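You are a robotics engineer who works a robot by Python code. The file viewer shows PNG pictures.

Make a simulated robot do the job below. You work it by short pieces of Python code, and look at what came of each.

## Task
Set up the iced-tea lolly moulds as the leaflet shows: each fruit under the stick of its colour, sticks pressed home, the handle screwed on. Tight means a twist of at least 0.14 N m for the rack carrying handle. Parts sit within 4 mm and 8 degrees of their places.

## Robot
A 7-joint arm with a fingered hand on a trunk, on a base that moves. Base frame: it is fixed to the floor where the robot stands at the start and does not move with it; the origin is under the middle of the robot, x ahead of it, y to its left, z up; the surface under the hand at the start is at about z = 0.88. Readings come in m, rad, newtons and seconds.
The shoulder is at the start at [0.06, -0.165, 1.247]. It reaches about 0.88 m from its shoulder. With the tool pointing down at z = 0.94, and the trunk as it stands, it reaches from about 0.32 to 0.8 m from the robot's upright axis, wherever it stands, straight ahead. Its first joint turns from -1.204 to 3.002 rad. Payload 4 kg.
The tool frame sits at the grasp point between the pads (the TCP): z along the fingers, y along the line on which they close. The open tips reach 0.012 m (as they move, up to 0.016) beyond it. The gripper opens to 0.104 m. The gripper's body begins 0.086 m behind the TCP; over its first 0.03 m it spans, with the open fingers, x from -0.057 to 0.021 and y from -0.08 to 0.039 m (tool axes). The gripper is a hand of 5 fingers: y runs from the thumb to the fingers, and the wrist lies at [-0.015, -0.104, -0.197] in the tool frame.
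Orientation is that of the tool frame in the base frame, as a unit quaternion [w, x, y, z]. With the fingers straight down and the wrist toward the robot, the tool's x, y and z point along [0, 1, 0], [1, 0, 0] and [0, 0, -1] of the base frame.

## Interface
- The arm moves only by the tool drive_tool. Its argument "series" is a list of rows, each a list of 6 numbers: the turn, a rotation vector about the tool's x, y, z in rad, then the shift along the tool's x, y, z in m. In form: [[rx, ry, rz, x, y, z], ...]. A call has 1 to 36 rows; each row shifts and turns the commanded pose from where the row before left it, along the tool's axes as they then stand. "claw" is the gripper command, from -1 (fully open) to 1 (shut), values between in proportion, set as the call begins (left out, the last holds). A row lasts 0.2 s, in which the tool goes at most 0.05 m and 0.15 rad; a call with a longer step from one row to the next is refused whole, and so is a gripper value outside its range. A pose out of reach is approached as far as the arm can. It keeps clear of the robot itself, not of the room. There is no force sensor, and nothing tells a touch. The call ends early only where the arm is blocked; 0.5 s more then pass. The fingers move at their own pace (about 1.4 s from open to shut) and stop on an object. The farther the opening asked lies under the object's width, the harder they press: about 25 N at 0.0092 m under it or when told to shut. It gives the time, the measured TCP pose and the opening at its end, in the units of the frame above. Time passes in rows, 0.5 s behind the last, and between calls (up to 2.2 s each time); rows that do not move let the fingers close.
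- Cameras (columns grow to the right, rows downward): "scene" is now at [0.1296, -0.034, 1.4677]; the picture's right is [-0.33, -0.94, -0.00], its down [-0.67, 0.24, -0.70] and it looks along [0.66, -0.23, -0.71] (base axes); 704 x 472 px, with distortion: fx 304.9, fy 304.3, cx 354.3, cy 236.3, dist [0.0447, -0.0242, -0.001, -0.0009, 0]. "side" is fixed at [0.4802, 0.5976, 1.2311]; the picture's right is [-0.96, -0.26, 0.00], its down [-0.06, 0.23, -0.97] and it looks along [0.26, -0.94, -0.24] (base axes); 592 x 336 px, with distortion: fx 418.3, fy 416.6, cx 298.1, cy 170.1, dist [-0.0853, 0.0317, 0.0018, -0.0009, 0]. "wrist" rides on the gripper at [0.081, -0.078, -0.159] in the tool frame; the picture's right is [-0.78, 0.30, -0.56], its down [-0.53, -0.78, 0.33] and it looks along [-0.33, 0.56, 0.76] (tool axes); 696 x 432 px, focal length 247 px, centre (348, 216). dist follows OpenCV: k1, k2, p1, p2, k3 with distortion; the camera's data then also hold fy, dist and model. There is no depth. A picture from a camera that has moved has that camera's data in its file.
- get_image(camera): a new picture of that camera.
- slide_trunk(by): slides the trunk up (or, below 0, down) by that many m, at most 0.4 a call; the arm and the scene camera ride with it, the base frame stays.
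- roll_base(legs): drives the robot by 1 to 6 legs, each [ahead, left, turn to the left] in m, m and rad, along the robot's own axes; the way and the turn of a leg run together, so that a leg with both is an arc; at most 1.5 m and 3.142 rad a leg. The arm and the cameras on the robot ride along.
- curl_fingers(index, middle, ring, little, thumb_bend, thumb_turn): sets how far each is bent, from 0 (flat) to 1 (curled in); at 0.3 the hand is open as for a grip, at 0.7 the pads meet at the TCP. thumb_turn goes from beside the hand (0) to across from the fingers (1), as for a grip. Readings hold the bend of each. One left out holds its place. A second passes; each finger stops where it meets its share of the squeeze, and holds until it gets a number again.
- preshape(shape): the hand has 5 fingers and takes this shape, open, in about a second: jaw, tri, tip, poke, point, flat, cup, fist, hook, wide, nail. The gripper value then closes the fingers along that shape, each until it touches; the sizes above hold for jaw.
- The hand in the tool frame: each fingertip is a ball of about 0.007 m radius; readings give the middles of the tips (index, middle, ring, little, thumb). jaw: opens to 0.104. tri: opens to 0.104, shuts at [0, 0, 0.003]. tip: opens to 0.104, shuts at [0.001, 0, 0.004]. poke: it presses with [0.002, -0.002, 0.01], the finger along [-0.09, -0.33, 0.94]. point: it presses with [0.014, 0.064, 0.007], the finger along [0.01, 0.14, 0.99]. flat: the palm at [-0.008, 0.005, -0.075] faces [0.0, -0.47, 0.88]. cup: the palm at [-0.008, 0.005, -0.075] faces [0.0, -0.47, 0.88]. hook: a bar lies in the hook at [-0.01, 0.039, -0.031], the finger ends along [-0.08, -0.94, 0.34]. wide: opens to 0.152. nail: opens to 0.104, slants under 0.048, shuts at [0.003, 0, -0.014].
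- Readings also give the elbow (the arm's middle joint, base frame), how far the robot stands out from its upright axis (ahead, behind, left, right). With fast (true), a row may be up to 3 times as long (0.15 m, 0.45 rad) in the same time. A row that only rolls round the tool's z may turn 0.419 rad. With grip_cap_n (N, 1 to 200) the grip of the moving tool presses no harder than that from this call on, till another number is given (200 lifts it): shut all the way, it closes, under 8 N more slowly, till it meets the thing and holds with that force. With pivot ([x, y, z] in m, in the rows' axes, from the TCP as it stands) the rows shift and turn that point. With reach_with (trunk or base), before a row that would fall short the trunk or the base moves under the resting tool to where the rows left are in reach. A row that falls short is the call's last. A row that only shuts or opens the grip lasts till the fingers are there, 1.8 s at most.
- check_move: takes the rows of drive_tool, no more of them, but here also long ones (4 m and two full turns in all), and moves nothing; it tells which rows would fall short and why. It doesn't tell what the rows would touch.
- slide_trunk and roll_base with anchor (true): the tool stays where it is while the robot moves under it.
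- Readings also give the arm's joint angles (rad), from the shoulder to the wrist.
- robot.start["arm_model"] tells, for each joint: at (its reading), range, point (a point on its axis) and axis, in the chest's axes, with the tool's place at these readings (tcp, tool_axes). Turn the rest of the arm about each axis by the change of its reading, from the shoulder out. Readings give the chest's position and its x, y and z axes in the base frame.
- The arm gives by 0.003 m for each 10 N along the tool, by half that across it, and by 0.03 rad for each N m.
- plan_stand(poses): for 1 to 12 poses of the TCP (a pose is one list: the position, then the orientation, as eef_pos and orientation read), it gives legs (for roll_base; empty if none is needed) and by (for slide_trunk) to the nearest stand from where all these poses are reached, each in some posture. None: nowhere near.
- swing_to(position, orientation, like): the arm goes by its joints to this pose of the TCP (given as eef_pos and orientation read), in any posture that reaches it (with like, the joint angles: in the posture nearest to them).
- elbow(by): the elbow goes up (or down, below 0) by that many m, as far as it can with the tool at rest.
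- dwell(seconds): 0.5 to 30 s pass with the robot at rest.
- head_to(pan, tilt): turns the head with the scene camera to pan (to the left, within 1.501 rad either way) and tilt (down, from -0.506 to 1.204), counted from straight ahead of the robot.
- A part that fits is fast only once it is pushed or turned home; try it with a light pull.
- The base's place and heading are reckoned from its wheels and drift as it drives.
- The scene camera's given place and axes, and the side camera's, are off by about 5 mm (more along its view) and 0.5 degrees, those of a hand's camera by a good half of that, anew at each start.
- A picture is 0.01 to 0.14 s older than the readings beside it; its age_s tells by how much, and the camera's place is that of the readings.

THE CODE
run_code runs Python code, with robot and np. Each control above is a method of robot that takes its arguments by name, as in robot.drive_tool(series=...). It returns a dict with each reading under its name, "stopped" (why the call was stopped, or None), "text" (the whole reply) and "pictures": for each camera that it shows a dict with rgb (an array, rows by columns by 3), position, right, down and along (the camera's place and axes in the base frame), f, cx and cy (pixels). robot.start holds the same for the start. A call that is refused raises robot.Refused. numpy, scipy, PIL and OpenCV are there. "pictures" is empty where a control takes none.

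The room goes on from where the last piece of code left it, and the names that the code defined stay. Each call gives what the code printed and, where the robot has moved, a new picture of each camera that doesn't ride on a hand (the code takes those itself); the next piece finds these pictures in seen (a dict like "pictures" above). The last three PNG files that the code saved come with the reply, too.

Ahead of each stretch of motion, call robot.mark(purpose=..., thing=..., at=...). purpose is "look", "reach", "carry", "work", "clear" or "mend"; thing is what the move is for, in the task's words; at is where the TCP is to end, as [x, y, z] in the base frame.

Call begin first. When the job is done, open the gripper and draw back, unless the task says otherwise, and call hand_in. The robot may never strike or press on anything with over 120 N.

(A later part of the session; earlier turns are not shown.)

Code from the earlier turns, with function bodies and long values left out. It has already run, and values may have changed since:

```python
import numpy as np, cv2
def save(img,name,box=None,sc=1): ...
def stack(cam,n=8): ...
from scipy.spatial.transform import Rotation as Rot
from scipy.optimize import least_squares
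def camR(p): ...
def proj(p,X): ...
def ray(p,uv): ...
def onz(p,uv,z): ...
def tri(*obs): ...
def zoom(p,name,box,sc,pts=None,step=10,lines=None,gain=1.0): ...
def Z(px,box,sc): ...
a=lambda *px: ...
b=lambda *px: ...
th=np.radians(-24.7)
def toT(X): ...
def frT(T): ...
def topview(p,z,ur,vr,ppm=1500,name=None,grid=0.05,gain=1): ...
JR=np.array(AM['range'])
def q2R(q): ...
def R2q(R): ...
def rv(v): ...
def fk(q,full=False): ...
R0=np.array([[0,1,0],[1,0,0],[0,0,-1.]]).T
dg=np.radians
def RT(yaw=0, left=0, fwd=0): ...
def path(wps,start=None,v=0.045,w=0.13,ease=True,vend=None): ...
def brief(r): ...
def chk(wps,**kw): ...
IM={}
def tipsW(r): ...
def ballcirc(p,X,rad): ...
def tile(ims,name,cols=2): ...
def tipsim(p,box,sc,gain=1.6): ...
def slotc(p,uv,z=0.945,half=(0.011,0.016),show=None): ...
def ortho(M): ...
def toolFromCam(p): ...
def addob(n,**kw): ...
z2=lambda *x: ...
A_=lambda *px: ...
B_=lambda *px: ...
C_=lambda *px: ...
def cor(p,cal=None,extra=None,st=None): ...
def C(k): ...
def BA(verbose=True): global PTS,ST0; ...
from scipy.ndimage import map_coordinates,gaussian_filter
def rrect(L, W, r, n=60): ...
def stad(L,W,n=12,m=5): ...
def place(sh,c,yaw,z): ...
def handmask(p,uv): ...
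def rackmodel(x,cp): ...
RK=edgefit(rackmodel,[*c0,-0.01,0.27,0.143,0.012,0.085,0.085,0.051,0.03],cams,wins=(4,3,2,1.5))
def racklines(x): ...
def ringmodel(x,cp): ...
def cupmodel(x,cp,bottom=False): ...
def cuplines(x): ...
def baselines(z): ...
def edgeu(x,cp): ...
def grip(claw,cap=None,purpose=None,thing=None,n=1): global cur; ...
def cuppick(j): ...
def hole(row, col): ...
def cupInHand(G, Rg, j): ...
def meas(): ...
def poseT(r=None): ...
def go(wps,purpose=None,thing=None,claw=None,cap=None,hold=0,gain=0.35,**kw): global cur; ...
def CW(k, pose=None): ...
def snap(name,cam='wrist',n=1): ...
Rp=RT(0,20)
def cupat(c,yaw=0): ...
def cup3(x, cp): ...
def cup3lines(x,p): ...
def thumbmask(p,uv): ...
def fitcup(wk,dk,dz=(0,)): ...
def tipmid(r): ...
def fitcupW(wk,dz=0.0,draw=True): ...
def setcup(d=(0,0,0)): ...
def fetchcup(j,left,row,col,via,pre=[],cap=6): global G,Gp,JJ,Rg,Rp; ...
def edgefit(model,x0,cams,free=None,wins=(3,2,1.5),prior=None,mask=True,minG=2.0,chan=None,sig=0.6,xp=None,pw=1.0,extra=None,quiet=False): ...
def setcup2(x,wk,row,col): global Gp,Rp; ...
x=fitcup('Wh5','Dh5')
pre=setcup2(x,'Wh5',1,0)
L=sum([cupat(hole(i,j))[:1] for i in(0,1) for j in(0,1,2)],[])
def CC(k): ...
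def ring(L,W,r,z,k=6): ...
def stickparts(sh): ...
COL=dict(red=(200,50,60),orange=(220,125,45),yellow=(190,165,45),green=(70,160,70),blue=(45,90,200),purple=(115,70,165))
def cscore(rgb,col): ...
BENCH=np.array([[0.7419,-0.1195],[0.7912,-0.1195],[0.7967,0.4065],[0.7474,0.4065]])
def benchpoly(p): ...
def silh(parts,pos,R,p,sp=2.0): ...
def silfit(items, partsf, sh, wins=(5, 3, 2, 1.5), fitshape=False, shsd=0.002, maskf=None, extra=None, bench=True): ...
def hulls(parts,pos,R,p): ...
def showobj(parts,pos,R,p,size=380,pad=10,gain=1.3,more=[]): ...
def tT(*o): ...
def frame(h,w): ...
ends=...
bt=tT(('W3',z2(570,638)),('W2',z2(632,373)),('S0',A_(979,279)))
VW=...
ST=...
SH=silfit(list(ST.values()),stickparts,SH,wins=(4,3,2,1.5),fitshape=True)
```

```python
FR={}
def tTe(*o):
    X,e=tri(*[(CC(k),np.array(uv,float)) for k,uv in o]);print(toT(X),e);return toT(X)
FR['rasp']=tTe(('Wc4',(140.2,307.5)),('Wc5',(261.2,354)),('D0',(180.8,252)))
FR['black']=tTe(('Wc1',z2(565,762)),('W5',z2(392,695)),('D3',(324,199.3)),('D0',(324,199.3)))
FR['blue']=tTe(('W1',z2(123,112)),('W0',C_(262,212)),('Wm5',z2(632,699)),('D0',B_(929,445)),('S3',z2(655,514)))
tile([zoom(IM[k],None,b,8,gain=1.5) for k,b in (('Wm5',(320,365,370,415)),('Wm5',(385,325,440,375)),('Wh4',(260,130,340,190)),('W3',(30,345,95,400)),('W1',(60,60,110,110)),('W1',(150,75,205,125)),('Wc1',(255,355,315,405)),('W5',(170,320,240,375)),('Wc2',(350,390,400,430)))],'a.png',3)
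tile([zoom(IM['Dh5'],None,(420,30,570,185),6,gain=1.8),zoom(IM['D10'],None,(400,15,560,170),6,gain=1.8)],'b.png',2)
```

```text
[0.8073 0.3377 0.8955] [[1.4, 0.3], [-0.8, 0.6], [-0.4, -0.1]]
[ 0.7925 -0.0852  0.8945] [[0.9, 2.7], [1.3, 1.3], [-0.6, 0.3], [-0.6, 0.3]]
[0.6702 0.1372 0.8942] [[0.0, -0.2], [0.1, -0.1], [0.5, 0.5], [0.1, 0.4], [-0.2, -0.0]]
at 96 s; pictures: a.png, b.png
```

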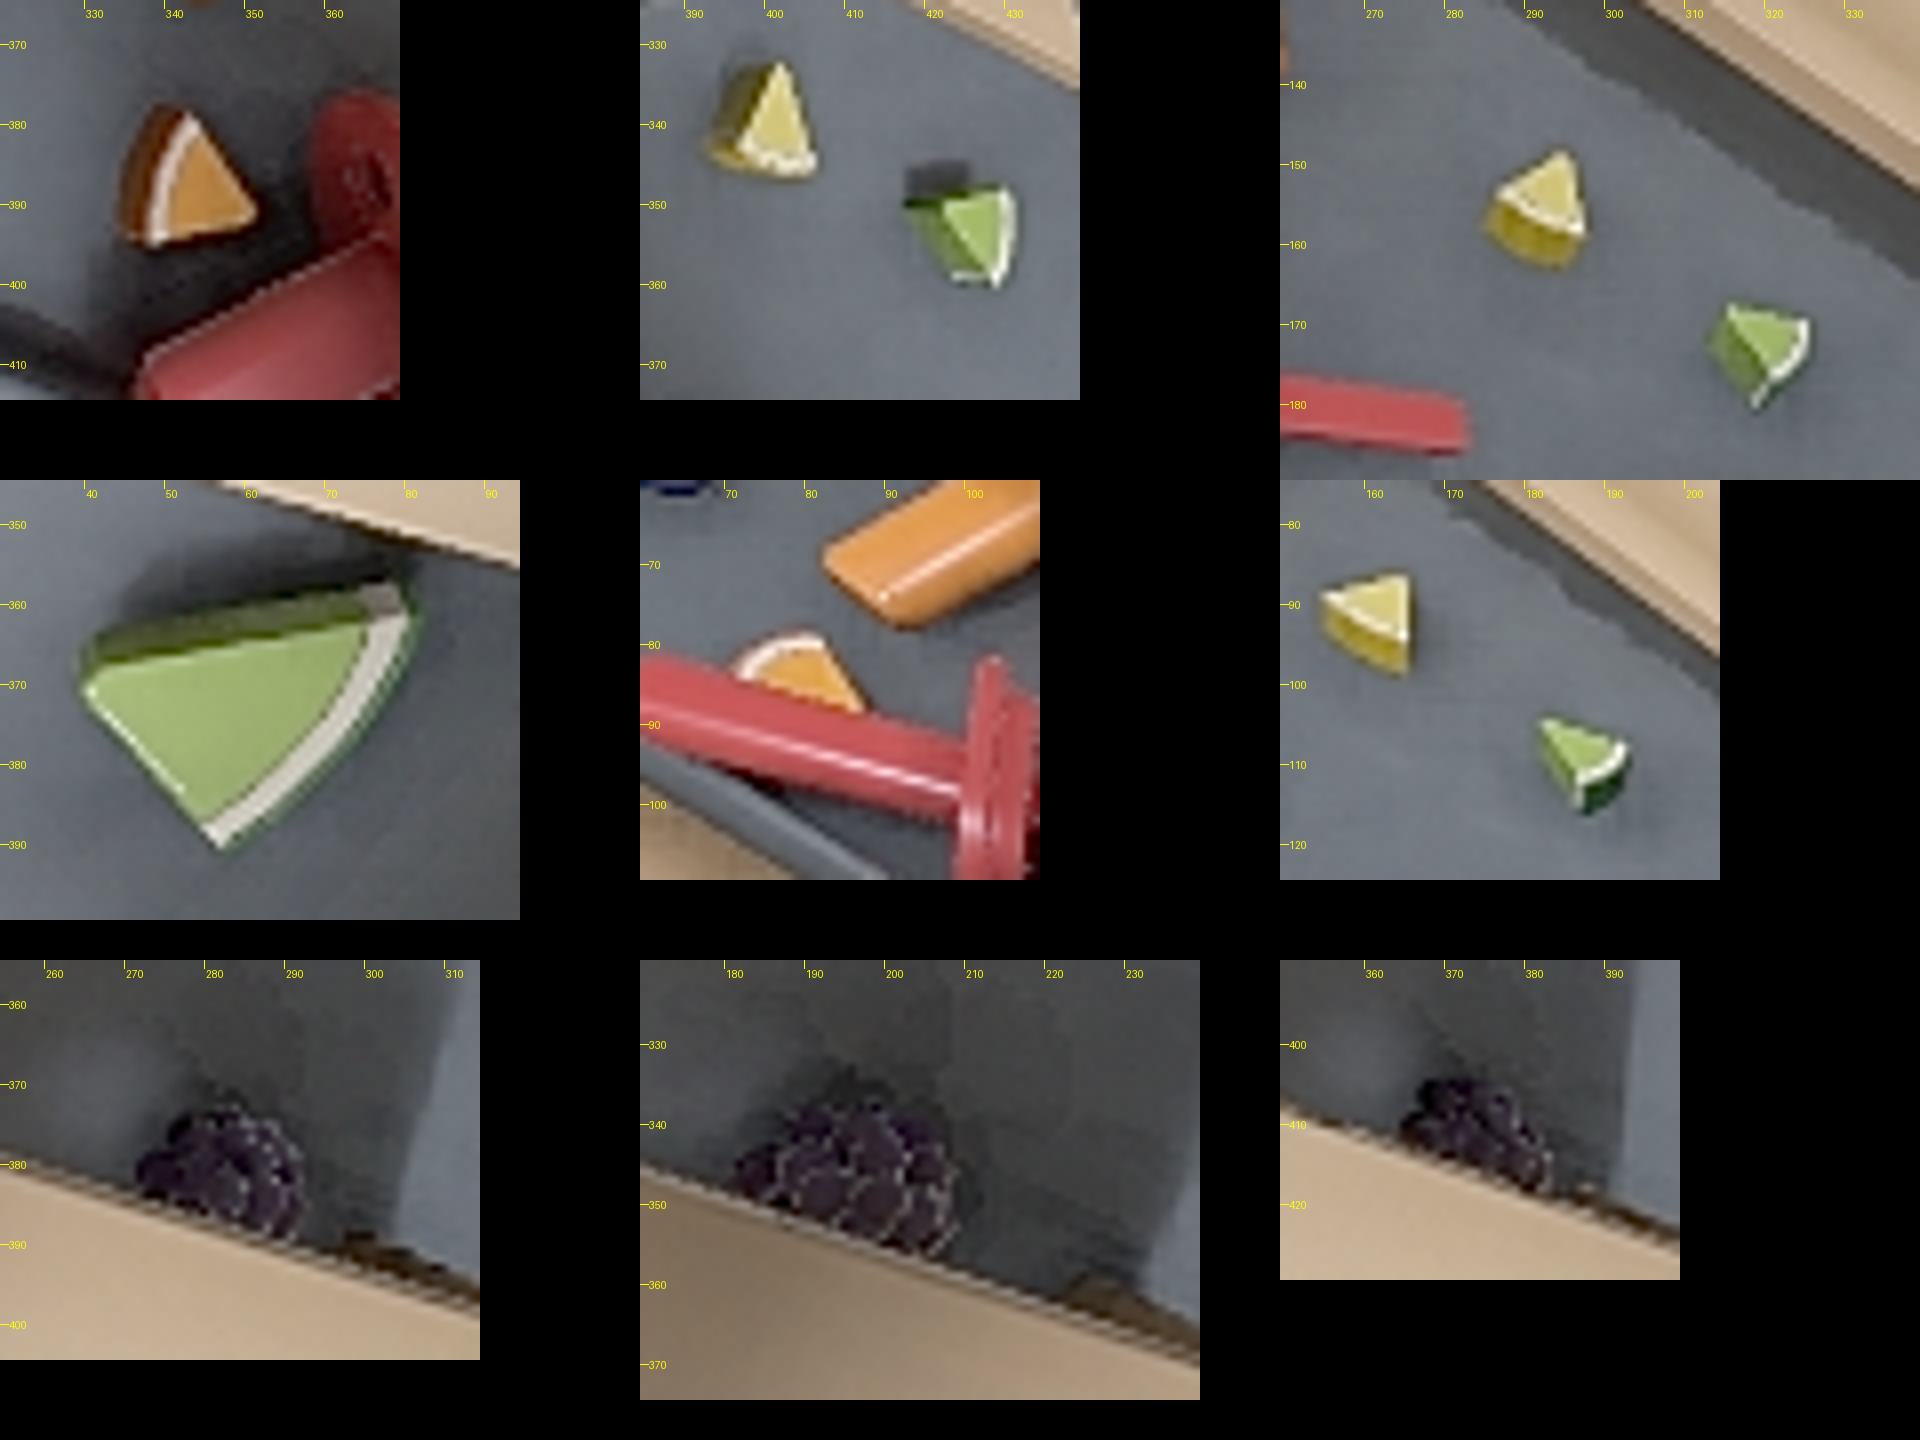

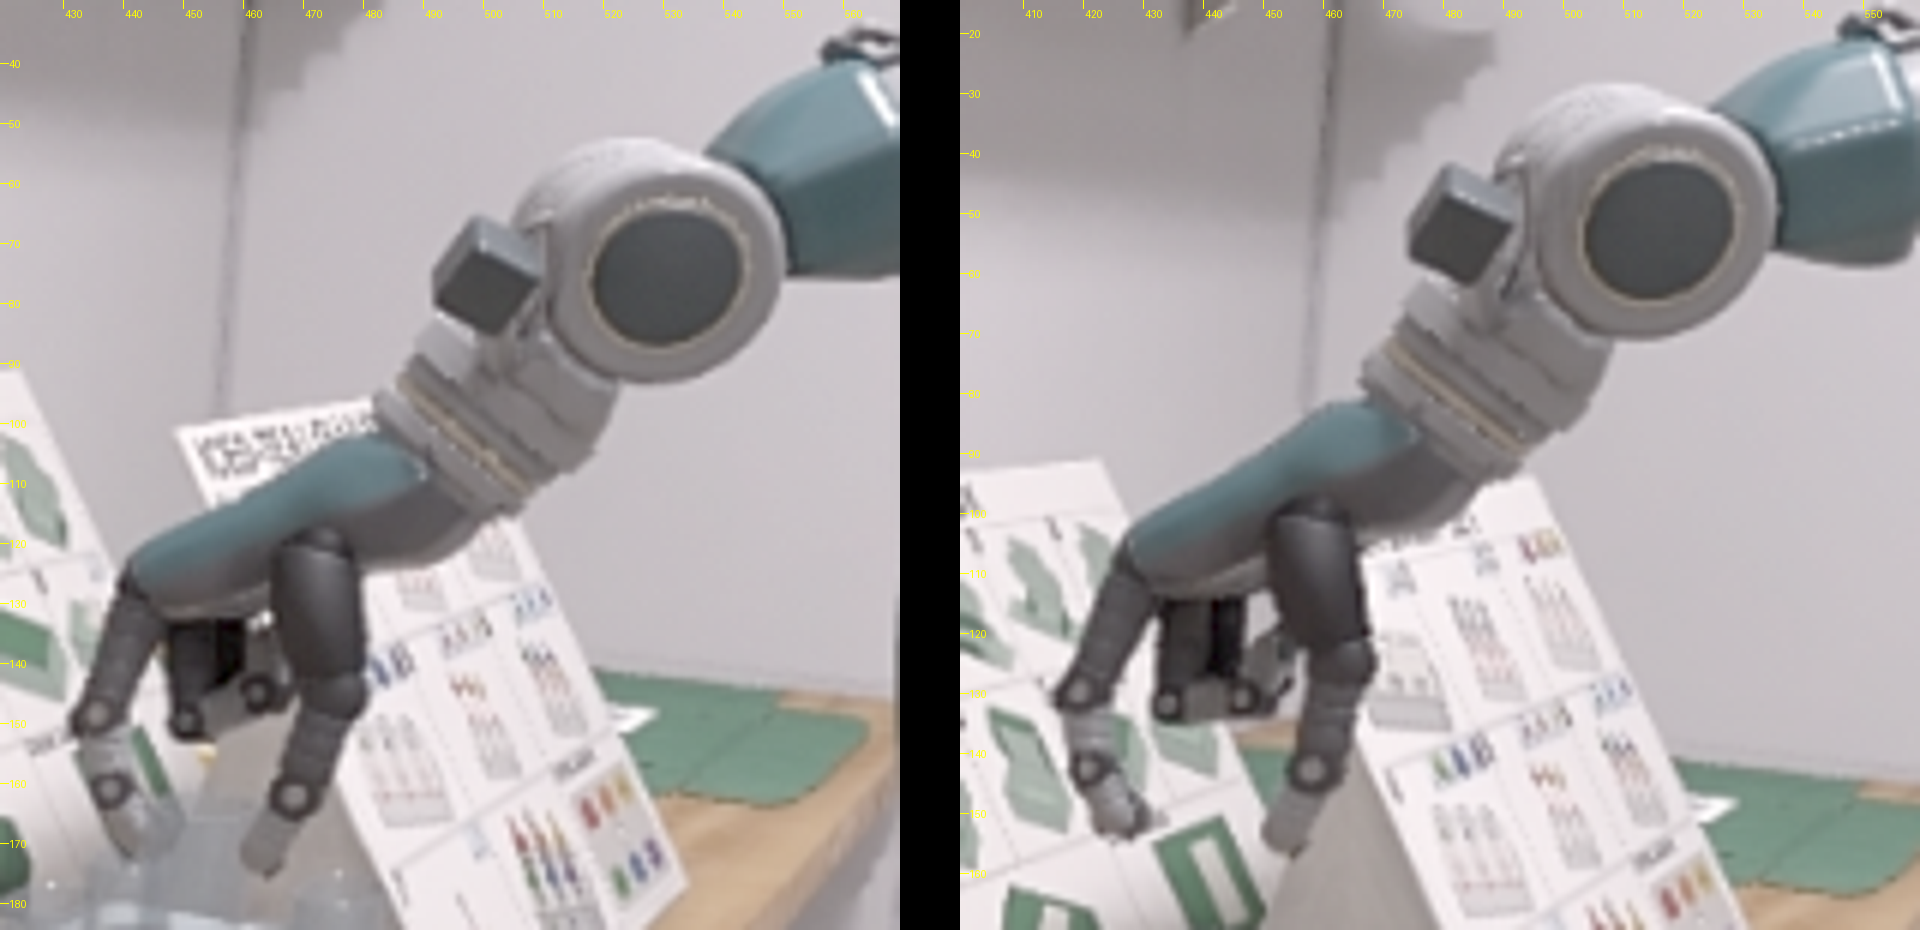

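```python
def inplane(k,uv,xt):
    P,R=IM[k]['pose'];p=C(k);o=R.T@(toT(p['position'])-P);d=R.T@toT(ray(p,uv));return o+d*(xt-o[0])/d[0]
def meashand(k,box,pts):
    for n,(px,xt) in pts.items(): print(k,n,(inplane(k,Z(px,box,6),xt)*1000).round(1))
meashand('D10',(400,15),dict(mcp=((195,555),0.012),pip=((118,691),0.017),dip=((128,768),0.016),tip=((152,815),0.008),rpip=((205,703),-0.017),rdip=((283,698),-0.017),cmc=((350,520),0.008),tmcp=((388,662),0.004),tip_ip=((353,772),0.008),ttip=((325,830),0.0),
  cam=((500,225),0.09),back1=((168,540),0.015),back2=((380,405),0.0),heel=((490,520),-0.01),fl1=((402,375),-0.015),fl2=((548,482),-0.015),palm=((240,598),0.0),w1=((650,85),-0.015)))
meashand('Dh5',(420,30),dict(mcp=((150,590),0.012),pip=((97,715),0.017),dip=((110,791),0.016),rpip=((186,720),-0.017),rdip=((255,692),-0.017),cmc=((318,555),0.008),tmcp=((340,695),0.004),tip_ip=((294,795),0.008),ttip=((263,852),0.0)))
P,Rt,pts,axs=fk(np.zeros(7),True);print(pts,axs,P,Rt)
robot.mark(purpose="reach",thing="raspberry",at=frT(FR['rasp']).tolist())
cur=robot.preshape(shape='tip');print(cur['fingertips'],cur['bend'],cur['width'])
snap('D11','side',3);snap('W11');snap('S11','scene',3)
tile([zoom(IM['D11'],None,(400,15,560,170),6,gain=1.8),zoom(IM['S11'],None,(410,130,600,290),5,gain=1.8)],'b.png',2)
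```

```text
D10 mcp [ 12.   21.6 -83.7]
D10 pip [ 17.   40.2 -37. ]
D10 dip [ 16.   33.8 -12.1]
D10 tip [ 8.  26.8  2.5]
D10 rpip [-17.   23.4 -36.9]
D10 rdip [-17.   -3.1 -40.9]
D10 cmc [  8.  -26.5 -97.8]
D10 tmcp [  4.  -42.9 -54.2]
D10 tip_ip [  8.  -37.7 -18.5]
D10 ttip [  0.  -28.6   0.8]
D10 cam [  90.   -86.3 -171.5]
D10 back1 [ 15.   30.2 -87.8]
D10 back2 [   0.   -28.7 -135.7]
D10 heel [ -10.   -64.5 -101.9]
D10 fl1 [ -15.   -29.5 -147.9]
D10 fl2 [ -15.   -79.2 -115.1]
D10 palm [  0.    9.3 -71.6]
D10 w1 [ -15.   -94.8 -237.9]
Dh5 mcp [ 12.   25.2 -80. ]
Dh5 pip [ 17.   34.7 -36.3]
Dh5 dip [ 16.   26.5 -11.8]
Dh5 rpip [-17.   16.3 -39.2]
Dh5 rdip [-17.   -5.5 -51.6]
Dh5 cmc [  8.  -26.5 -97.1]
Dh5 tmcp [  4.  -39.3 -53.4]
Dh5 tip_ip [  8.  -31.2 -19.5]
Dh5 ttip [  0.  -22.    0.6]
[[ 0.0595 -0.0894  0.0003]
 [ 0.0596 -0.1594  0.0006]
 [ 0.0596 -0.1599 -0.1013]
 [ 0.0797 -0.161  -0.3393]
 [ 0.0597 -0.1614 -0.4417]
 [ 0.0597 -0.1623 -0.6593]
 [ 0.0598 -0.1626 -0.7143]] [[ 0.     -1.      0.0045]
 [-1.      0.     -0.0004]
 [ 0.0005 -0.0045 -1.    ]
 [ 0.0001 -1.      0.0045]
 [ 0.0004 -0.0045 -1.    ]
 [ 0.     -1.      0.0045]
 [ 0.0005 -0.0046 -1.    ]] [ 0.0245 -0.1483 -0.8797] [[ 0.      0.7989 -0.6015]
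 [ 1.     -0.0027 -0.0036]
 [-0.0045 -0.6015 -0.7989]]
[[0.0014, 0.0579, 0.0033], [-0.0093, -0.0051, -0.0443], [-0.0252, -0.0073, -0.056], [-0.0363, -0.0077, -0.0622], [-0.0008, -0.0584, 0.0015]] [0.31, 0.92, 0.95, 0.96, 0.34, 0.98] 0.0974
at 98 s; pictures: scene, side, b.png
```

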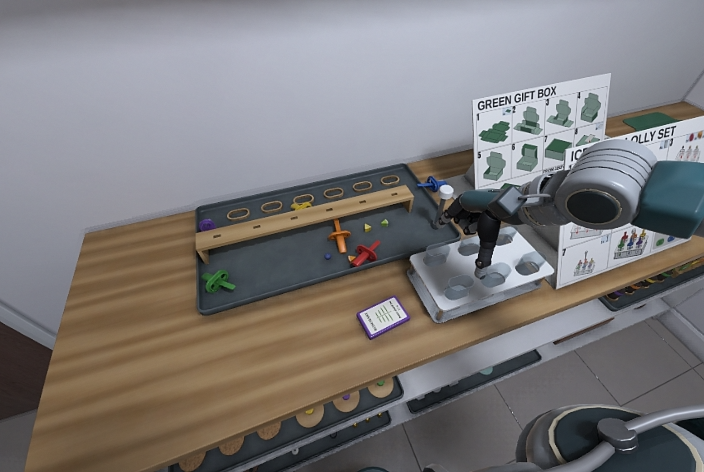

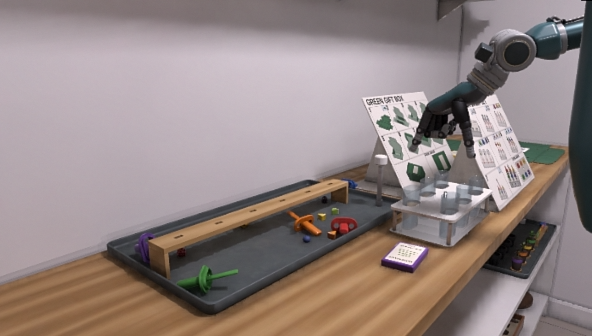

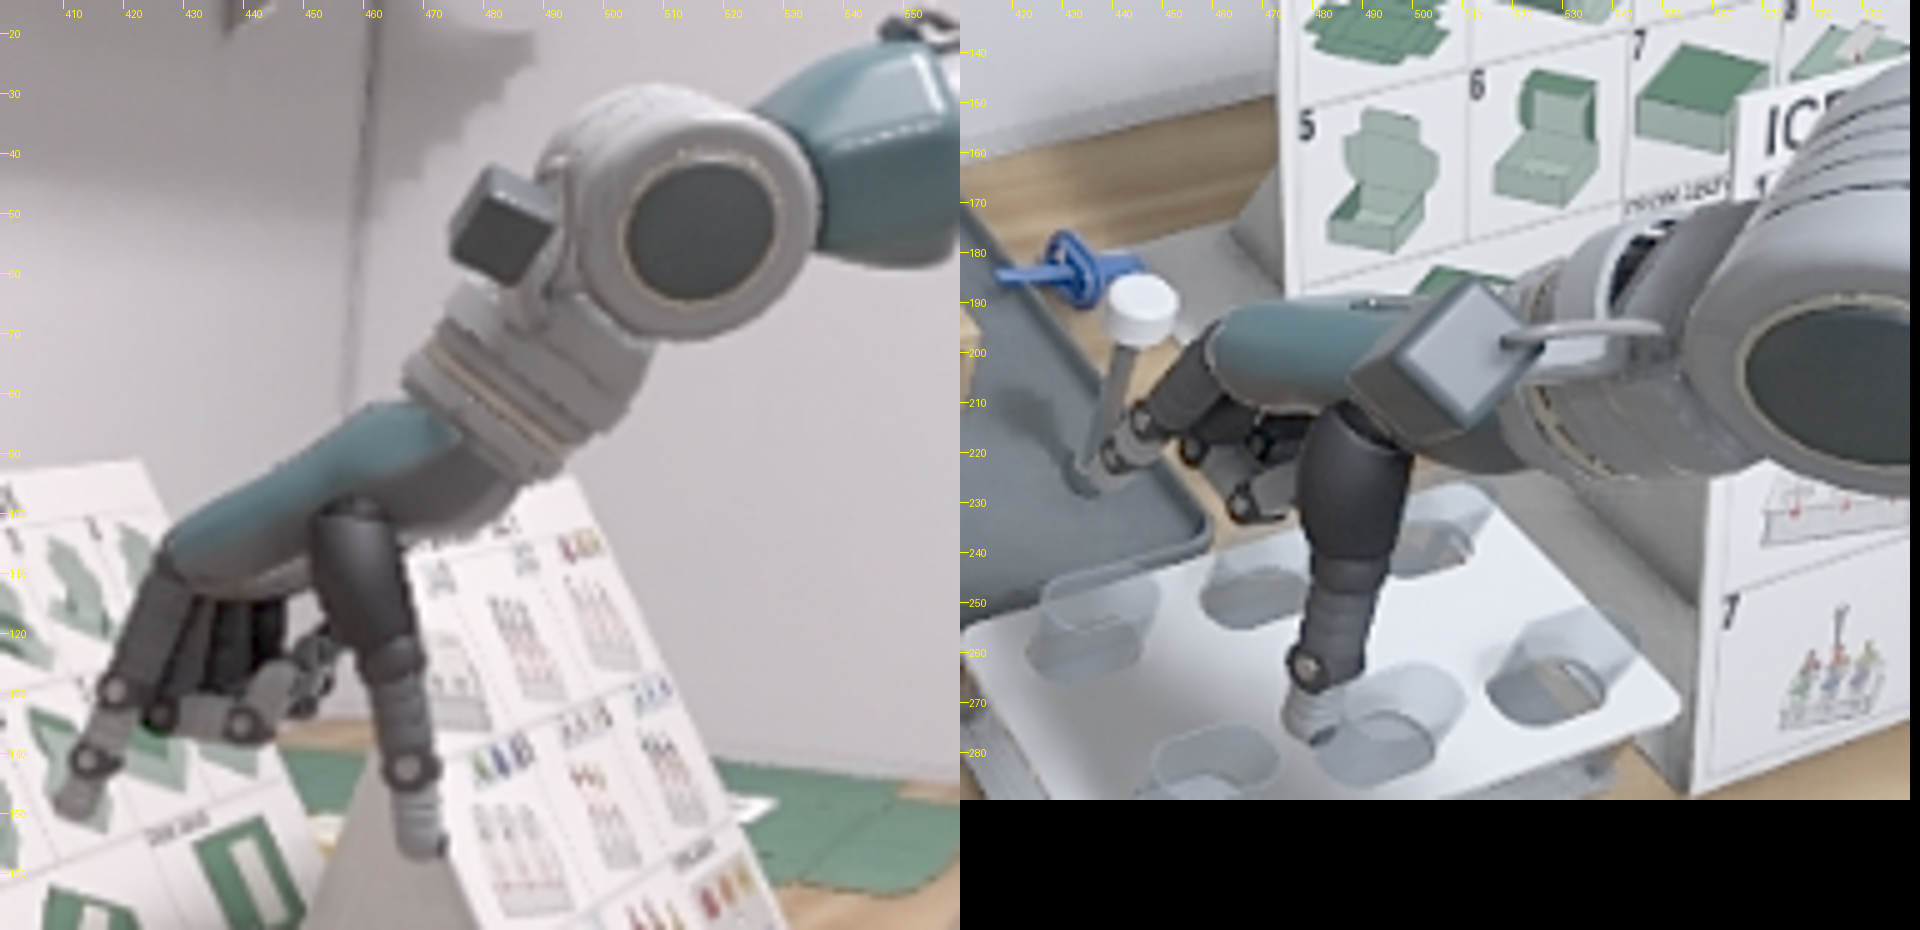

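```python
def seg(pts,n=3):
    o=[]
    for a,b in zip(pts[:-1],pts[1:]):
        for t in np.linspace(0,1,n,endpoint=False): o.append(np.array(a,float)*(1-t)+np.array(b,float)*t)
    return o+[np.array(pts[-1],float)]
def handsph(shape,width):
    a=width*500+7.5;I=lambda v:np.interp(a,[7,19,27,58],v);S=[];tag=[]
    def fing(x0,x1): return seg([(x0,24,-79,10),(x0*.45+x1*.55,I([27,34.5,40,49]),I([-35,-36,-37,-40]),9.3),(x0*.15+x1*.85,I([16,26.5,33.8,57]),I([-11,-12,-12,-14]),8.2),(x1,a,4,7)],4)
    def add(l,t): S.extend(l);tag.extend([t]*len(l))
    def addf(l): add(l[:-3],0);add(l[-3:],1)
    addf(fing(12,9 if shape=='tri' else 1))
    if shape=='tri': addf(fing(-8,-9))
    else: add(seg([(-8,26,-78,10),(-9,29,-33,9.3),(-9,5,-31,8.2),(-9,-5,-44,7)]),0)
    add(seg([(-27,24,-79,10),(-25,22,-37,9),(-25,-3,-41,8),(-25,-7,-56,7)]),0)
    add(seg([(-46,16,-82,10),(-42,15,-46,8.5),(-39,-3,-48,7.5),(-36,-8,-62,7)]),0)
    addf(seg([(8,-27,-96,14),(7,-I([31,33,35,35]),-76,16),(4,-I([37,39.5,43,44]),-54,11.5),(1.5,-I([21,30.5,37,54]),-19,9.3),(0,-a-.5,3,7.3)],4))
    for x in(10,-8,-27,-44): add(seg([(x,20,-83,13),(x*.9-1.5,-8,-98,15),(x*.5-7.5,-38,-117,24)]),0)
    add(seg([(-15,-60,-138,32),(-15,-80,-165,37)],2),2);add([np.array((-15,-104,-197,58.))],3)
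    add(seg([(25,-75,-160,12),(60,-82,-167,11)],2)+[np.array((88,-87,-171,24.))],4)
    return np.array(S)/1000,np.array(tag)
def sdbox(X,c,R,h,r=0):
    q=np.abs((X-c)@R)-(np.array(h)-r);return np.linalg.norm(np.maximum(q,0),axis=-1)+np.minimum(q.max(-1),0)-r
def sdprism(X,c,R,L,W,r,z0,z1):
    l=(X-c)@R;q=np.abs(l[...,:2])-[L/2-r,W/2-r];d=np.linalg.norm(np.maximum(q,0),axis=-1)+np.minimum(q.max(-1),0)-r;e=np.maximum(z0-l[...,2],l[...,2]-z1)
    return np.hypot(np.maximum(d,0),np.maximum(e,0))+np.minimum(np.maximum(d,e),0)
I3=np.eye(3);RB=rv([0,0,-0.0105]);RV=np.array([[0,1,0],[-1,0,0],[0,0,1.]]).T
def sdstick(X,c,R):
    return np.minimum.reduce([sdprism(X,c,R,.018,.010,.004,0,.0495),sdprism(X,c,R,.055,.033,.0165,0,.0045),sdprism(X,c,R,.045,.024,.012,-.005,0),sdprism(X,c,R,.012,.004,.001,-.0505,0)])
def tent(X,u0,ut,u1,vl):
    a=np.array([0.261,-(ut-u0)]);a/=np.linalg.norm(a);b=np.array([0.261,(u1-ut)]);b/=np.linalg.norm(b)
    d=np.maximum.reduce([-((X[...,0]-u0)*a[0]+(X[...,2]-0.885)*a[1]),(X[...,0]-u1)*b[0]+(X[...,2]-0.885)*b[1],X[...,2]-1.147]);e=np.maximum(X[...,1]-vl,vl-0.42-X[...,1])
    return np.hypot(np.maximum(d,0),np.maximum(e,0))+np.minimum(np.maximum(d,e),0)
ZF=0.8877
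print('tray',[toT(onz(CC(k),uv,z)).round(3) for k,uv,z in(('Wm5',z2(22,590),.897),('Wm5',z2(458,205),.897),('W1',z2(458,395),.897),('W1',z2(600,210),.897),('Wm5',z2(200,440),.897),('W3',z2(560,690),.897))])
print('rimz',tT(('Wm5',z2(30,588)),('D0',B_(512,745)),('S3',z2(402,622))),tT(('W1',z2(458,391)),('W2',z2(523,588)),('W0',C_(650,978))))
print('tents',[toT(onz(CC(k),uv,0.885)).round(3) for k,uv in(('W3',z2(697,695)),('W3',z2(645,648)),('W2',z2(615,650)),('W2',z2(665,692)))])
SC_={'counter':lambda X:sdbox(X,np.array([0.68,-0.4,0.44]),I3,[0.297,1.09,0.4435]),'wall':lambda X:0.955-X[...,0],
 'floor':lambda X:sdbox(X,np.array([0.779,0.12,0.88]),RB,[0.165,0.305,ZF-0.88]),
 'rim':lambda X:np.hypot(np.maximum(np.abs(sdprism(np.concatenate([X[...,:2],0*X[...,:1]],-1),np.array([0.779,0.119,0]),RB,0.326,0.62,0.015,-1,1))-0.003,0),np.maximum(X[...,2]-0.900,0)),
 'bench':lambda X:sdbox(X,np.array([0.7692,0.1436,0.9422]),RB,[0.0248,0.263,0.0035]),
 'legs':lambda X:np.minimum(sdbox(X,np.array([0.7665,-0.116,0.915]),RB,[0.0248,0.0035,0.03]),sdbox(X,np.array([0.772,0.403,0.915]),RB,[0.0248,0.0035,0.03])),
 'rings':lambda X:np.minimum.reduce([sdprism(X,np.array([0.8815+0.0007*j,-0.1194+0.0874*j,0]),RV,.057,.036,.018,0.88,0.897) for j in range(6)]),
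 'rack':lambda X:sdprism(X,np.r_[RK[:2],0],RV,.268,.139,.012,.88,.9445),
 'cups':lambda X:np.minimum.reduce([sdprism(X,hole(i,j),RV,.051,.0292,.0146,.9,.977) for i in(0,1) for j in range(3)]),
 'handle':lambda X:np.minimum(sdprism(X,np.array([0.6706,-0.1535,0]),I3,.033,.033,.0165,.997,1.016),sdprism(X,np.array([0.6706,-0.1535,0]),I3,.014,.014,.007,.88,1.)),
 'leaflet':lambda X:tent(X,0.419,0.571,0.615,-0.305),'gleaf':lambda X:tent(X,0.648,0.799,0.845,-0.259),
 'packet':lambda X:sdbox(X,np.array([0.483,0.075,0.89]),I3,[0.036,0.052,0.011]),'shelf':lambda X:sdbox(X,np.array([0.88,0,1.5]),I3,[0.12,1,0.13])}
for k in ST: SC_['s_'+k]=(lambda k:lambda X:sdstick(X,ST[k][0],ST[k][1]))(k)
def clear(P,R,shape,width,skip=(),tipok=(),rep=False,only=None):
    S,tag=handsph(shape,width) if isinstance(shape,str) else shape;X=S[:,:3]@R.T+P;o={}
    for k,f in SC_.items():
        if k in skip or (only and k not in only): continue
        d=f(X)-S[:,3]
        if k in tipok: d=d[tag!=1]
        o[k]=d.min()
    if rep: return {k:round(v*1000,1) for k,v in sorted(o.items(),key=lambda t:t[1])[:5]}
    return o
def handlines(k,shape,width,pk=None):
    P,R=IM[pk or k]['pose'];S,_=handsph(shape,width);p=CC(k);return [ballcirc(p,frT(P+R@c[:3]),c[3]) for c in S if p['cam']!='wrist' or c[2]>-0.125]
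tile([zoom(CC('D10'),None,(400,15,560,170),6,gain=1.8,lines=handlines('D10','tri',0.039)),zoom(CC('S11'),None,(410,130,600,290),5,gain=1.8,lines=handlines('S11','tip',0.1))],'b.png',2)
zoom(CC('Wh5'),'a.png',(290,140,560,400),4,gain=1.8,lines=handlines('Wh5','tri',0.024))
```

```text
tray [array([0.617, 0.423, 0.897]), array([0.946, 0.42 , 0.897]), array([ 0.61 , -0.19 ,  0.897]), array([ 0.944, -0.186,  0.897]), array([0.703, 0.42 , 0.897]), array([ 0.79 , -0.196,  0.897])]
rimz [0.618  0.4167 0.9013] [ 0.6133 -0.1883  0.896 ]
tents [array([ 0.829, -0.343,  0.885]), array([ 0.839, -0.265,  0.885]), array([ 0.609, -0.308,  0.885]), array([ 0.599, -0.39 ,  0.885])]
at 98 s; pictures: b.png, a.png
```

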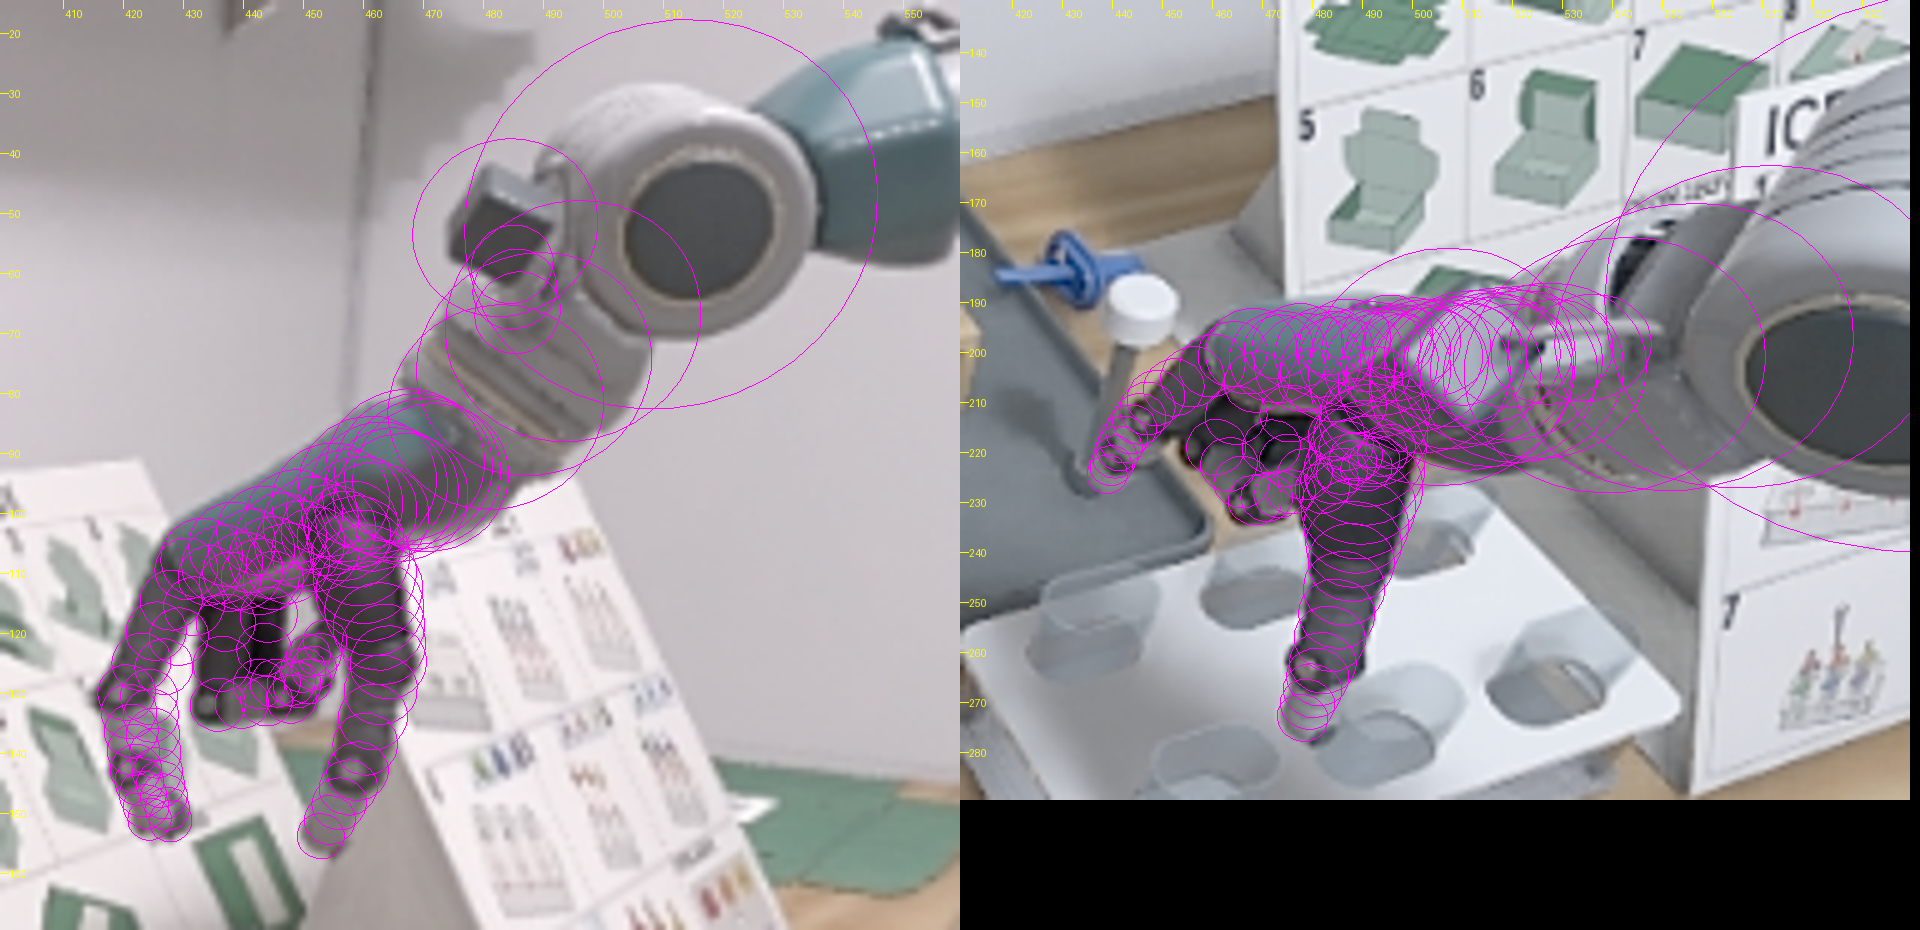

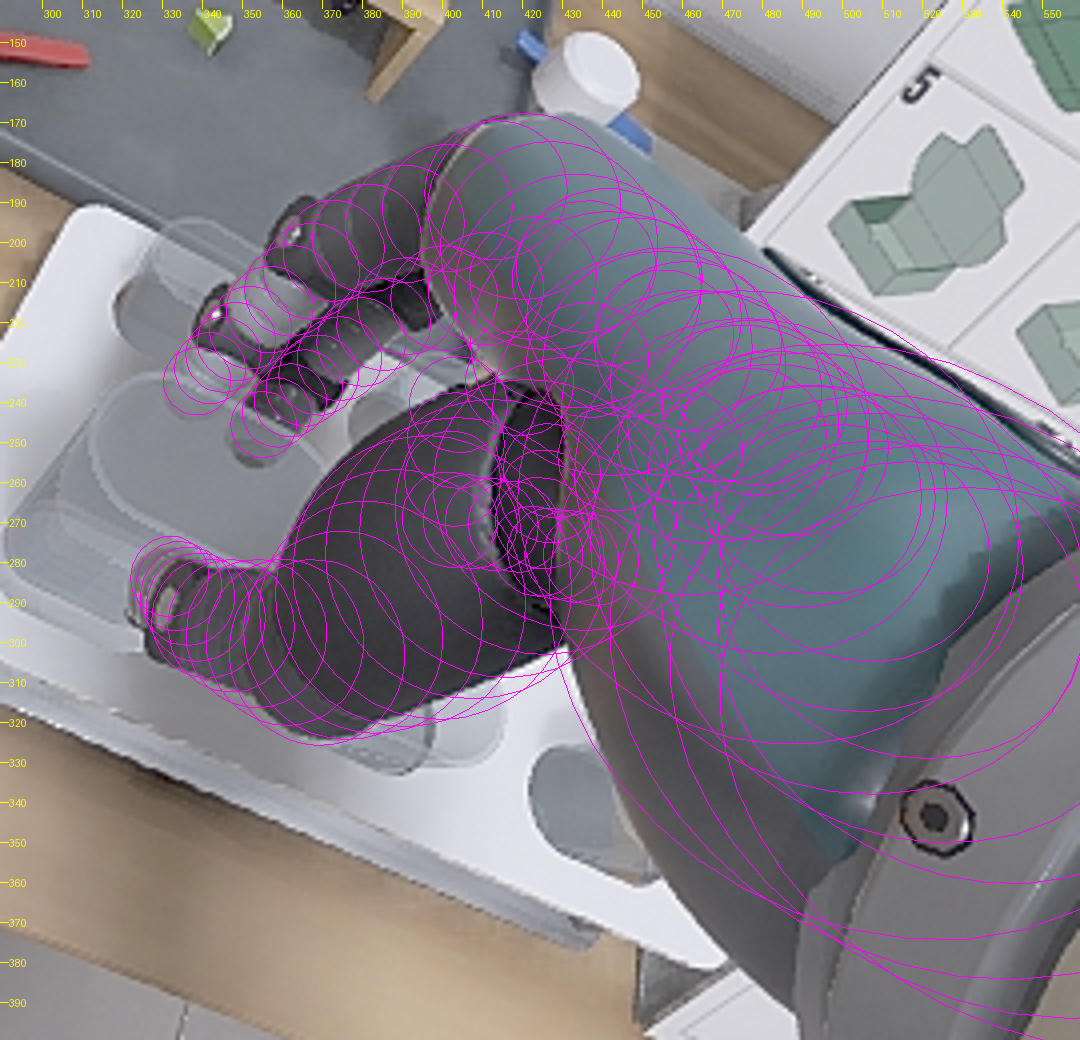

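```python
SC_['rim']=lambda X:np.hypot(np.maximum(np.abs(sdprism(np.concatenate([X[...,:2],0*X[...,:1]],-1),np.array([0.7785,0.1155,0]),RB,0.327,0.607,0.015,-1,1))-0.004,0),np.maximum(X[...,2]-0.8995,0))
SHO=np.array([0.0596,-0.1594,0.0006]);WT=np.array([-0.015,-0.1044,-0.1972]);RT0=np.array([[0,0.7986,-0.6019],[1,0,0],[0,-0.6019,-0.7986]])
def Ry(a): return rv([0,a,0])
_q4=np.linspace(0.0,2.6,500);_d=np.array([np.linalg.norm(np.array([0.02,0,-0.34])+Ry(-a)@[-0.02,0,-0.32]) for a in _q4]);_k=np.argmax(_d)
def ikall(P,R,stand,nsw=72):
    # stand: u,v,heading (table frame), chest z
    Cq=rv([0,0,stand[2]]);c0=np.array([stand[0],stand[1],stand[3]]);W=Cq.T@(P+R@WT-c0)-SHO;Rl=Cq.T@R;d=np.linalg.norm(W)
    if d>_d[_k] or d<_d[-1]: return d,np.zeros((0,7)),np.zeros((0,3))
    q4=np.interp(-d,-_d[_k:],_q4[_k:]);w0=np.array([0.02,0,-0.34])+Ry(-q4)@[-0.02,0,-0.32]
    Ra=Rot.align_vectors([W],[w0])[0];Ru=Rot.from_rotvec(np.outer(np.linspace(0,2*np.pi,nsw,endpoint=False),W/d))*Ra
    e=-Ru.as_euler('YXZ');Rw=(Ru*Rot.from_rotvec([0,-q4,0])).inv()*Rot.from_matrix(ortho(Rl@RT0.T));f=-Rw.as_euler('ZYZ')
    E=(Ru.apply([0.02,0,-0.34])+SHO)@Cq.T+c0;wrap=lambda a:(a+np.pi)%(2*np.pi)-np.pi;Q=[]
    for ee in(e,np.c_[wrap(e[:,0]+np.pi),np.where(np.pi-e[:,1]>np.pi,-np.pi-e[:,1],np.pi-e[:,1]),wrap(e[:,2]+np.pi)]):
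        for ff in(f,np.c_[wrap(f[:,0]+np.pi),-f[:,1],wrap(f[:,2]+np.pi)]): Q.append(np.c_[ee,np.full(nsw,q4),ff])
    return d,np.vstack(Q),np.tile(E,(4,1))
def margin(Q): return np.minimum(Q-JR[:,0],JR[:,1]-Q).min(1)
def armclear(S,E,W,stand):
    t=np.linspace(0.15,1,7)[:,None,None];X=np.concatenate([S+(E-S)*t,E+(W-E)*t*0.9]);r=np.r_[[.062]*7,np.linspace(.06,.042,7)][:,None]
    d=np.minimum.reduce([SC_[k](X)-r for k in('counter','wall','leaflet','gleaf','handle','cups','bench','shelf')]).min(0)
    l=(X[3:]-[stand[0],stand[1],stand[3]])@rv([0,0,stand[2]]);body=sdbox(l,np.array([0,0,-0.3]),I3,[0.11,0.11,0.62],0.06)-r[3:]
    return d,body.min(0)
def ikbest(P,R,stand,qref=None,neg6=True):
    d,Q,E=ikall(P,R,stand)
    if not len(Q): return -1,d,None,None
    S=np.array([stand[0],stand[1],stand[3]])+rv([0,0,stand[2]])@SHO;a,b=armclear(S,E,P+R@WT,stand)
    m=np.minimum.reduce([margin(Q),a*10,b*10,np.full(len(Q),0.5)])
    if neg6: m=np.where(Q[:,5]<=0,m,-9)
    i=np.argmax(m-(0.02*np.linalg.norm(Q-qref,axis=1) if qref is not None else 0));return m[i],d,Q[i],E[i]
def standnow():
    c=toT(np.array(cur['chest position']));return np.array([c[0],c[1],cur['robot x, y, heading'][2]-th,c[2]])
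S_A=standnow();print(S_A)
P,R=poseT();d,Q,E=ikall(P,R,S_A,360);i=np.argmin(np.linalg.norm(Q-cur['joint angles'],axis=1));print(Q[i],cur['joint angles'],E[i],toT(cur['elbow']))
def RG_(yaw,ty,tx): # yaw of the closing line, then lean about y, about x
    return rv([0,0,dg(yaw)])@R0@rv([dg(tx),0,0])@rv([0,dg(ty),0])
FR['black']=np.array([0.7918,-0.0852,0.8958]);FR['rasp']=np.array([0.8073,0.3377,0.8958])
def berrysearch(c,wopen=0.028,tx_=(-10,-5,0,5,10)):
    hs=handsph('tip',wopen);hc=handsph('tip',0.012);out=[]
    for yaw in range(-180,180,10):
        for ty in range(-45,46,5):
            for tx in tx_:
                R=RG_(yaw,ty,tx);tz=np.array([0.0005,0,0.0035]);P=c-R@tz
                low=min((hs[0][hs[1]==1][:,:3]@R.T+P)[:,2]-hs[0][hs[1]==1][:,3]);P[2]+=max(0,ZF+0.0007-low)
                m=min(clear(P,R,hs,0,tipok=('floor','counter')).values())
                if m>0: m=min(m,min(clear(P,R,hc,0,tipok=('floor','counter')).values()))
                if m>0.001: out.append((m,yaw,ty,tx,P[2]-(c-R@tz)[2],*(P+R@WT)))
    return np.array(out)
BS={k:berrysearch(FR[k]) for k in('rasp','black')}
for k,o in BS.items():
    print(k,len(o));g=o[o[:,0]>0.003];print(g[np.argsort(g[:,5])][:14]);print(o[np.argsort(-o[:,0])][:8])
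```

```text
[0.1155 0.2598 0.0041 1.2459]
[ 0.7789  1.9986 -0.9114  2.3539  1.5401 -0.6708  0.6159] [0.787, 1.986, -0.901, 2.363, 1.524, -0.691, 0.641] [ 0.0968 -0.2156  1.3452] [ 0.0973 -0.2182  1.3439]
rasp 28
[[  0.0031 -60.     -30.      10.       0.004    0.8469   0.4429   1.0967]
 [  0.0031  80.      15.      -5.       0.0015   0.8523   0.2074   1.0773]
 [  0.0031  90.      10.     -10.       0.0033   0.8574   0.201    1.073 ]
 [  0.0031  90.      10.      -5.       0.0014   0.8574   0.2167   1.0823]
 [  0.0054  60.      40.     -10.       0.0037   0.8654   0.1566   1.0229]
 [  0.0037  60.      35.       0.       0.       0.8658   0.1834   1.0513]
 [  0.0066  80.      20.     -10.       0.0034   0.8659   0.1907   1.0616]
 [  0.003   80.      20.      -5.       0.0015   0.8684   0.2051   1.0708]
 [  0.0046  70.      30.     -10.       0.0035   0.8692   0.1751   1.0447]
 [  0.0039  60.      40.      -5.       0.0018   0.871    0.1663   1.0317]
 [  0.0053  90.      15.     -10.       0.0034   0.8742   0.2019   1.068 ]
 [  0.0058  80.      25.     -10.       0.0035   0.8815   0.1893   1.0538]
 [  0.0045  70.      35.     -10.       0.0036   0.883    0.172    1.0344]
 [  0.0035  90.      20.     -10.       0.0034   0.8905   0.2031   1.0616]]
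[[  0.0066  80.      20.     -10.       0.0034   0.8659   0.1907   1.0616]
 [  0.0058  80.      25.     -10.       0.0035   0.8815   0.1893   1.0538]
 [  0.0054  60.      40.     -10.       0.0037   0.8654   0.1566   1.0229]
 [  0.0053  90.      15.     -10.       0.0034   0.8742   0.2019   1.068 ]
 [  0.0046  70.      30.     -10.       0.0035   0.8692   0.1751   1.0447]
 [  0.0045  70.      35.     -10.       0.0036   0.883    0.172    1.0344]
 [  0.0039  60.      40.      -5.       0.0018   0.871    0.1663   1.0317]
 [  0.0037  60.      35.       0.       0.       0.8658   0.1834   1.0513]]
black 3
[[  0.0035 -60.     -45.       5.       0.0022   0.8599   0.0588   1.0594]]
[[  0.0035 -60.     -45.       5.       0.0022   0.8599   0.0588   1.0594]
 [  0.0022 -60.     -45.       0.       0.0003   0.853    0.0707   1.049 ]
 [  0.0013 -60.     -45.      10.       0.004    0.8671   0.0463   1.0685]]
at 98 s; pictures: none, as the robot has not moved
```

```python
sph=lambda r,rz:np.array([[r*np.cos(a)*np.cos(b),r*np.sin(a)*np.cos(b),rz*np.sin(b)] for a in np.linspace(0,6.283,16,endpoint=False) for b in np.linspace(-1.5,1.5,9)])
for k in('W5','W4','Wc1','Wg2','Wc2'):
    print(k,end=' ')
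FR['black']=tTe(('Wc1',(282,383.3)),('W5',(195.8,349.2)),('Wc2',(374,413)),('D0',(324,199.3)))
bl=lambda p:[frT(np.c_[BENCH[[1,2]],[.9455]*2][0]+np.linspace(0,1,40)[:,None]*np.diff(np.c_[BENCH[[1,2]],[.9455]*2],axis=0)),frT(np.array([[0.7912,-0.1125,0.888],[0.7912,-0.1125,0.939],[0.7912,-0.1195,0.939],[0.7912,-0.1195,0.888],[0.7912,-0.1125,0.888],[0.742,-0.1125,0.888],[0.742,-0.1125,0.939]]))]
tile([showobj([sph(.0072,.008)],FR['black'],I3,CC(k),size=450,pad=35 if k[0]=='W' else 22,gain=2,more=bl(0)) for k in('W5','Wc1','Wc2','D0')]+[showobj([sph(.0072,.008)],FR['rasp'],I3,CC(k),size=450,pad=35 if k[0]=='W' else 22,gain=2,more=bl(0)) for k in('Wc4','Wc5','Wg5','D0')],'a.png',4)
def berrysearch(c,yaws,tys,txs,wopen=0.025,offs=((0,0),)):
    hs=handsph('tip',wopen);hc=handsph('tip',0.012);out=[]
    for yaw in yaws:
        for ty in tys:
            for tx in txs:
                R=RG_(yaw,ty,tx);tz=np.array([0.0005,0,0.0035]);P=c-R@tz
                low=min((hs[0][hs[1]==1][:,:3]@R.T+P)[:,2]-hs[0][hs[1]==1][:,3]);P[2]+=max(0,ZF+0.0007-low)
                o=clear(P,R,hs,0,tipok=('floor','counter'));m=min(o.values())
                if m>0: m=min(m,min(clear(P,R,hc,0,tipok=('floor','counter')).values()))
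                if m>0.0: out.append((m,yaw,ty,tx,P[2]-(c-R@tz)[2],*(P+R@WT)))
    return np.array(out)
o=berrysearch(FR['black'],range(-180,180,10),range(-75,76,5),(-12,-6,0,6,12));print(len(o));print(o[np.argsort(-o[:,0])][:30])
for r_ in o[np.argsort(-o[:,0])][:5]:
    R=RG_(*r_[1:4]);print(clear(FR['black']-R@[0.0005,0,0.0035]+[0,0,r_[4]],R,'tip',0.025,tipok=('floor','counter'),rep=True))
```

```text
W5 W4 Wc1 Wg2 Wc2 [ 0.792  -0.0853  0.895 ] [[1.1, 0.7], [0.9, 0.0], [-0.8, 0.5], [-0.4, 0.2]]
22
[[  0.0061 -60.     -50.       0.       0.0011   0.8643   0.077    1.037 ]
 [  0.0059 -60.     -50.       6.       0.0032   0.872    0.0638   1.0492]
 [  0.0055 -60.     -55.       0.       0.0011   0.8745   0.0829   1.0239]
 [  0.0051 -60.     -55.       6.       0.0032   0.8814   0.0708   1.0362]
 [  0.0049 -50.     -55.       0.       0.0011   0.844    0.0946   1.0239]
 [  0.0045 -60.     -55.      -6.       0.0022   0.8681   0.0939   1.0134]
 [  0.0045 -60.     -50.      12.       0.0053   0.8801   0.0497   1.0598]
 [  0.0044 -60.     -55.      12.       0.0053   0.8889   0.0579   1.047 ]
 [  0.0036 -60.     -45.       6.       0.0032   0.8615   0.0563   1.0611]
 [  0.0036 -60.     -50.      -6.       0.0022   0.8572   0.0893   1.0263]
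 [  0.0035 -50.     -55.       6.       0.0032   0.853    0.084    1.0362]
 [  0.0035 -50.     -60.      12.       0.0052   0.8688   0.0816   1.0332]
 [  0.0034 -60.     -60.       6.       0.0032   0.8898   0.0774   1.0222]
 [  0.0024 -60.     -45.       0.       0.0011   0.8532   0.0706   1.049 ]
 [  0.0018 -60.     -45.      12.       0.0053   0.8702   0.0411   1.0715]
 [  0.0017 -50.     -55.      12.       0.0053   0.8626   0.0725   1.047 ]
 [  0.0012 -50.     -50.       0.       0.0011   0.835    0.0871   1.037 ]
 [  0.001  -60.     -50.     -12.       0.0043   0.8508   0.1004   1.0154]
 [  0.0006 -50.     -50.      -6.       0.0022   0.8259   0.0979   1.0263]
 [  0.0004 -60.     -40.       6.       0.0032   0.8501   0.0484   1.0719]
 [  0.0004 -60.     -60.      12.       0.0052   0.8966   0.0657   1.0332]
 [  0.0001 -70.     -35.      12.       0.0053   0.8656   0.0118   1.0915]]
{'bench': np.float64(6.1), 'floor': np.float64(6.6), 'legs': np.float64(7.7), 'counter': np.float64(10.8), 'wall': np.float64(18.0)}
{'floor': np.float64(5.9), 'bench': np.float64(6.7), 'legs': np.float64(7.7), 'counter': np.float64(10.1), 'wall': np.float64(15.4)}
{'floor': np.float64(5.7), 'legs': np.float64(7.6), 'rim': np.float64(9.3), 'bench': np.float64(9.7), 'counter': np.float64(9.9)}
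{'floor': np.float64(5.1), 'legs': np.float64(7.6), 'counter': np.float64(9.3), 'bench': np.float64(9.9), 'wall': np.float64(13.5)}
{'rings': np.float64(4.9), 'bench': np.float64(5.6), 'floor': np.float64(5.7), 'counter': np.float64(9.9), 'legs': np.float64(11.0)}
at 98 s; pictures: a.png
```

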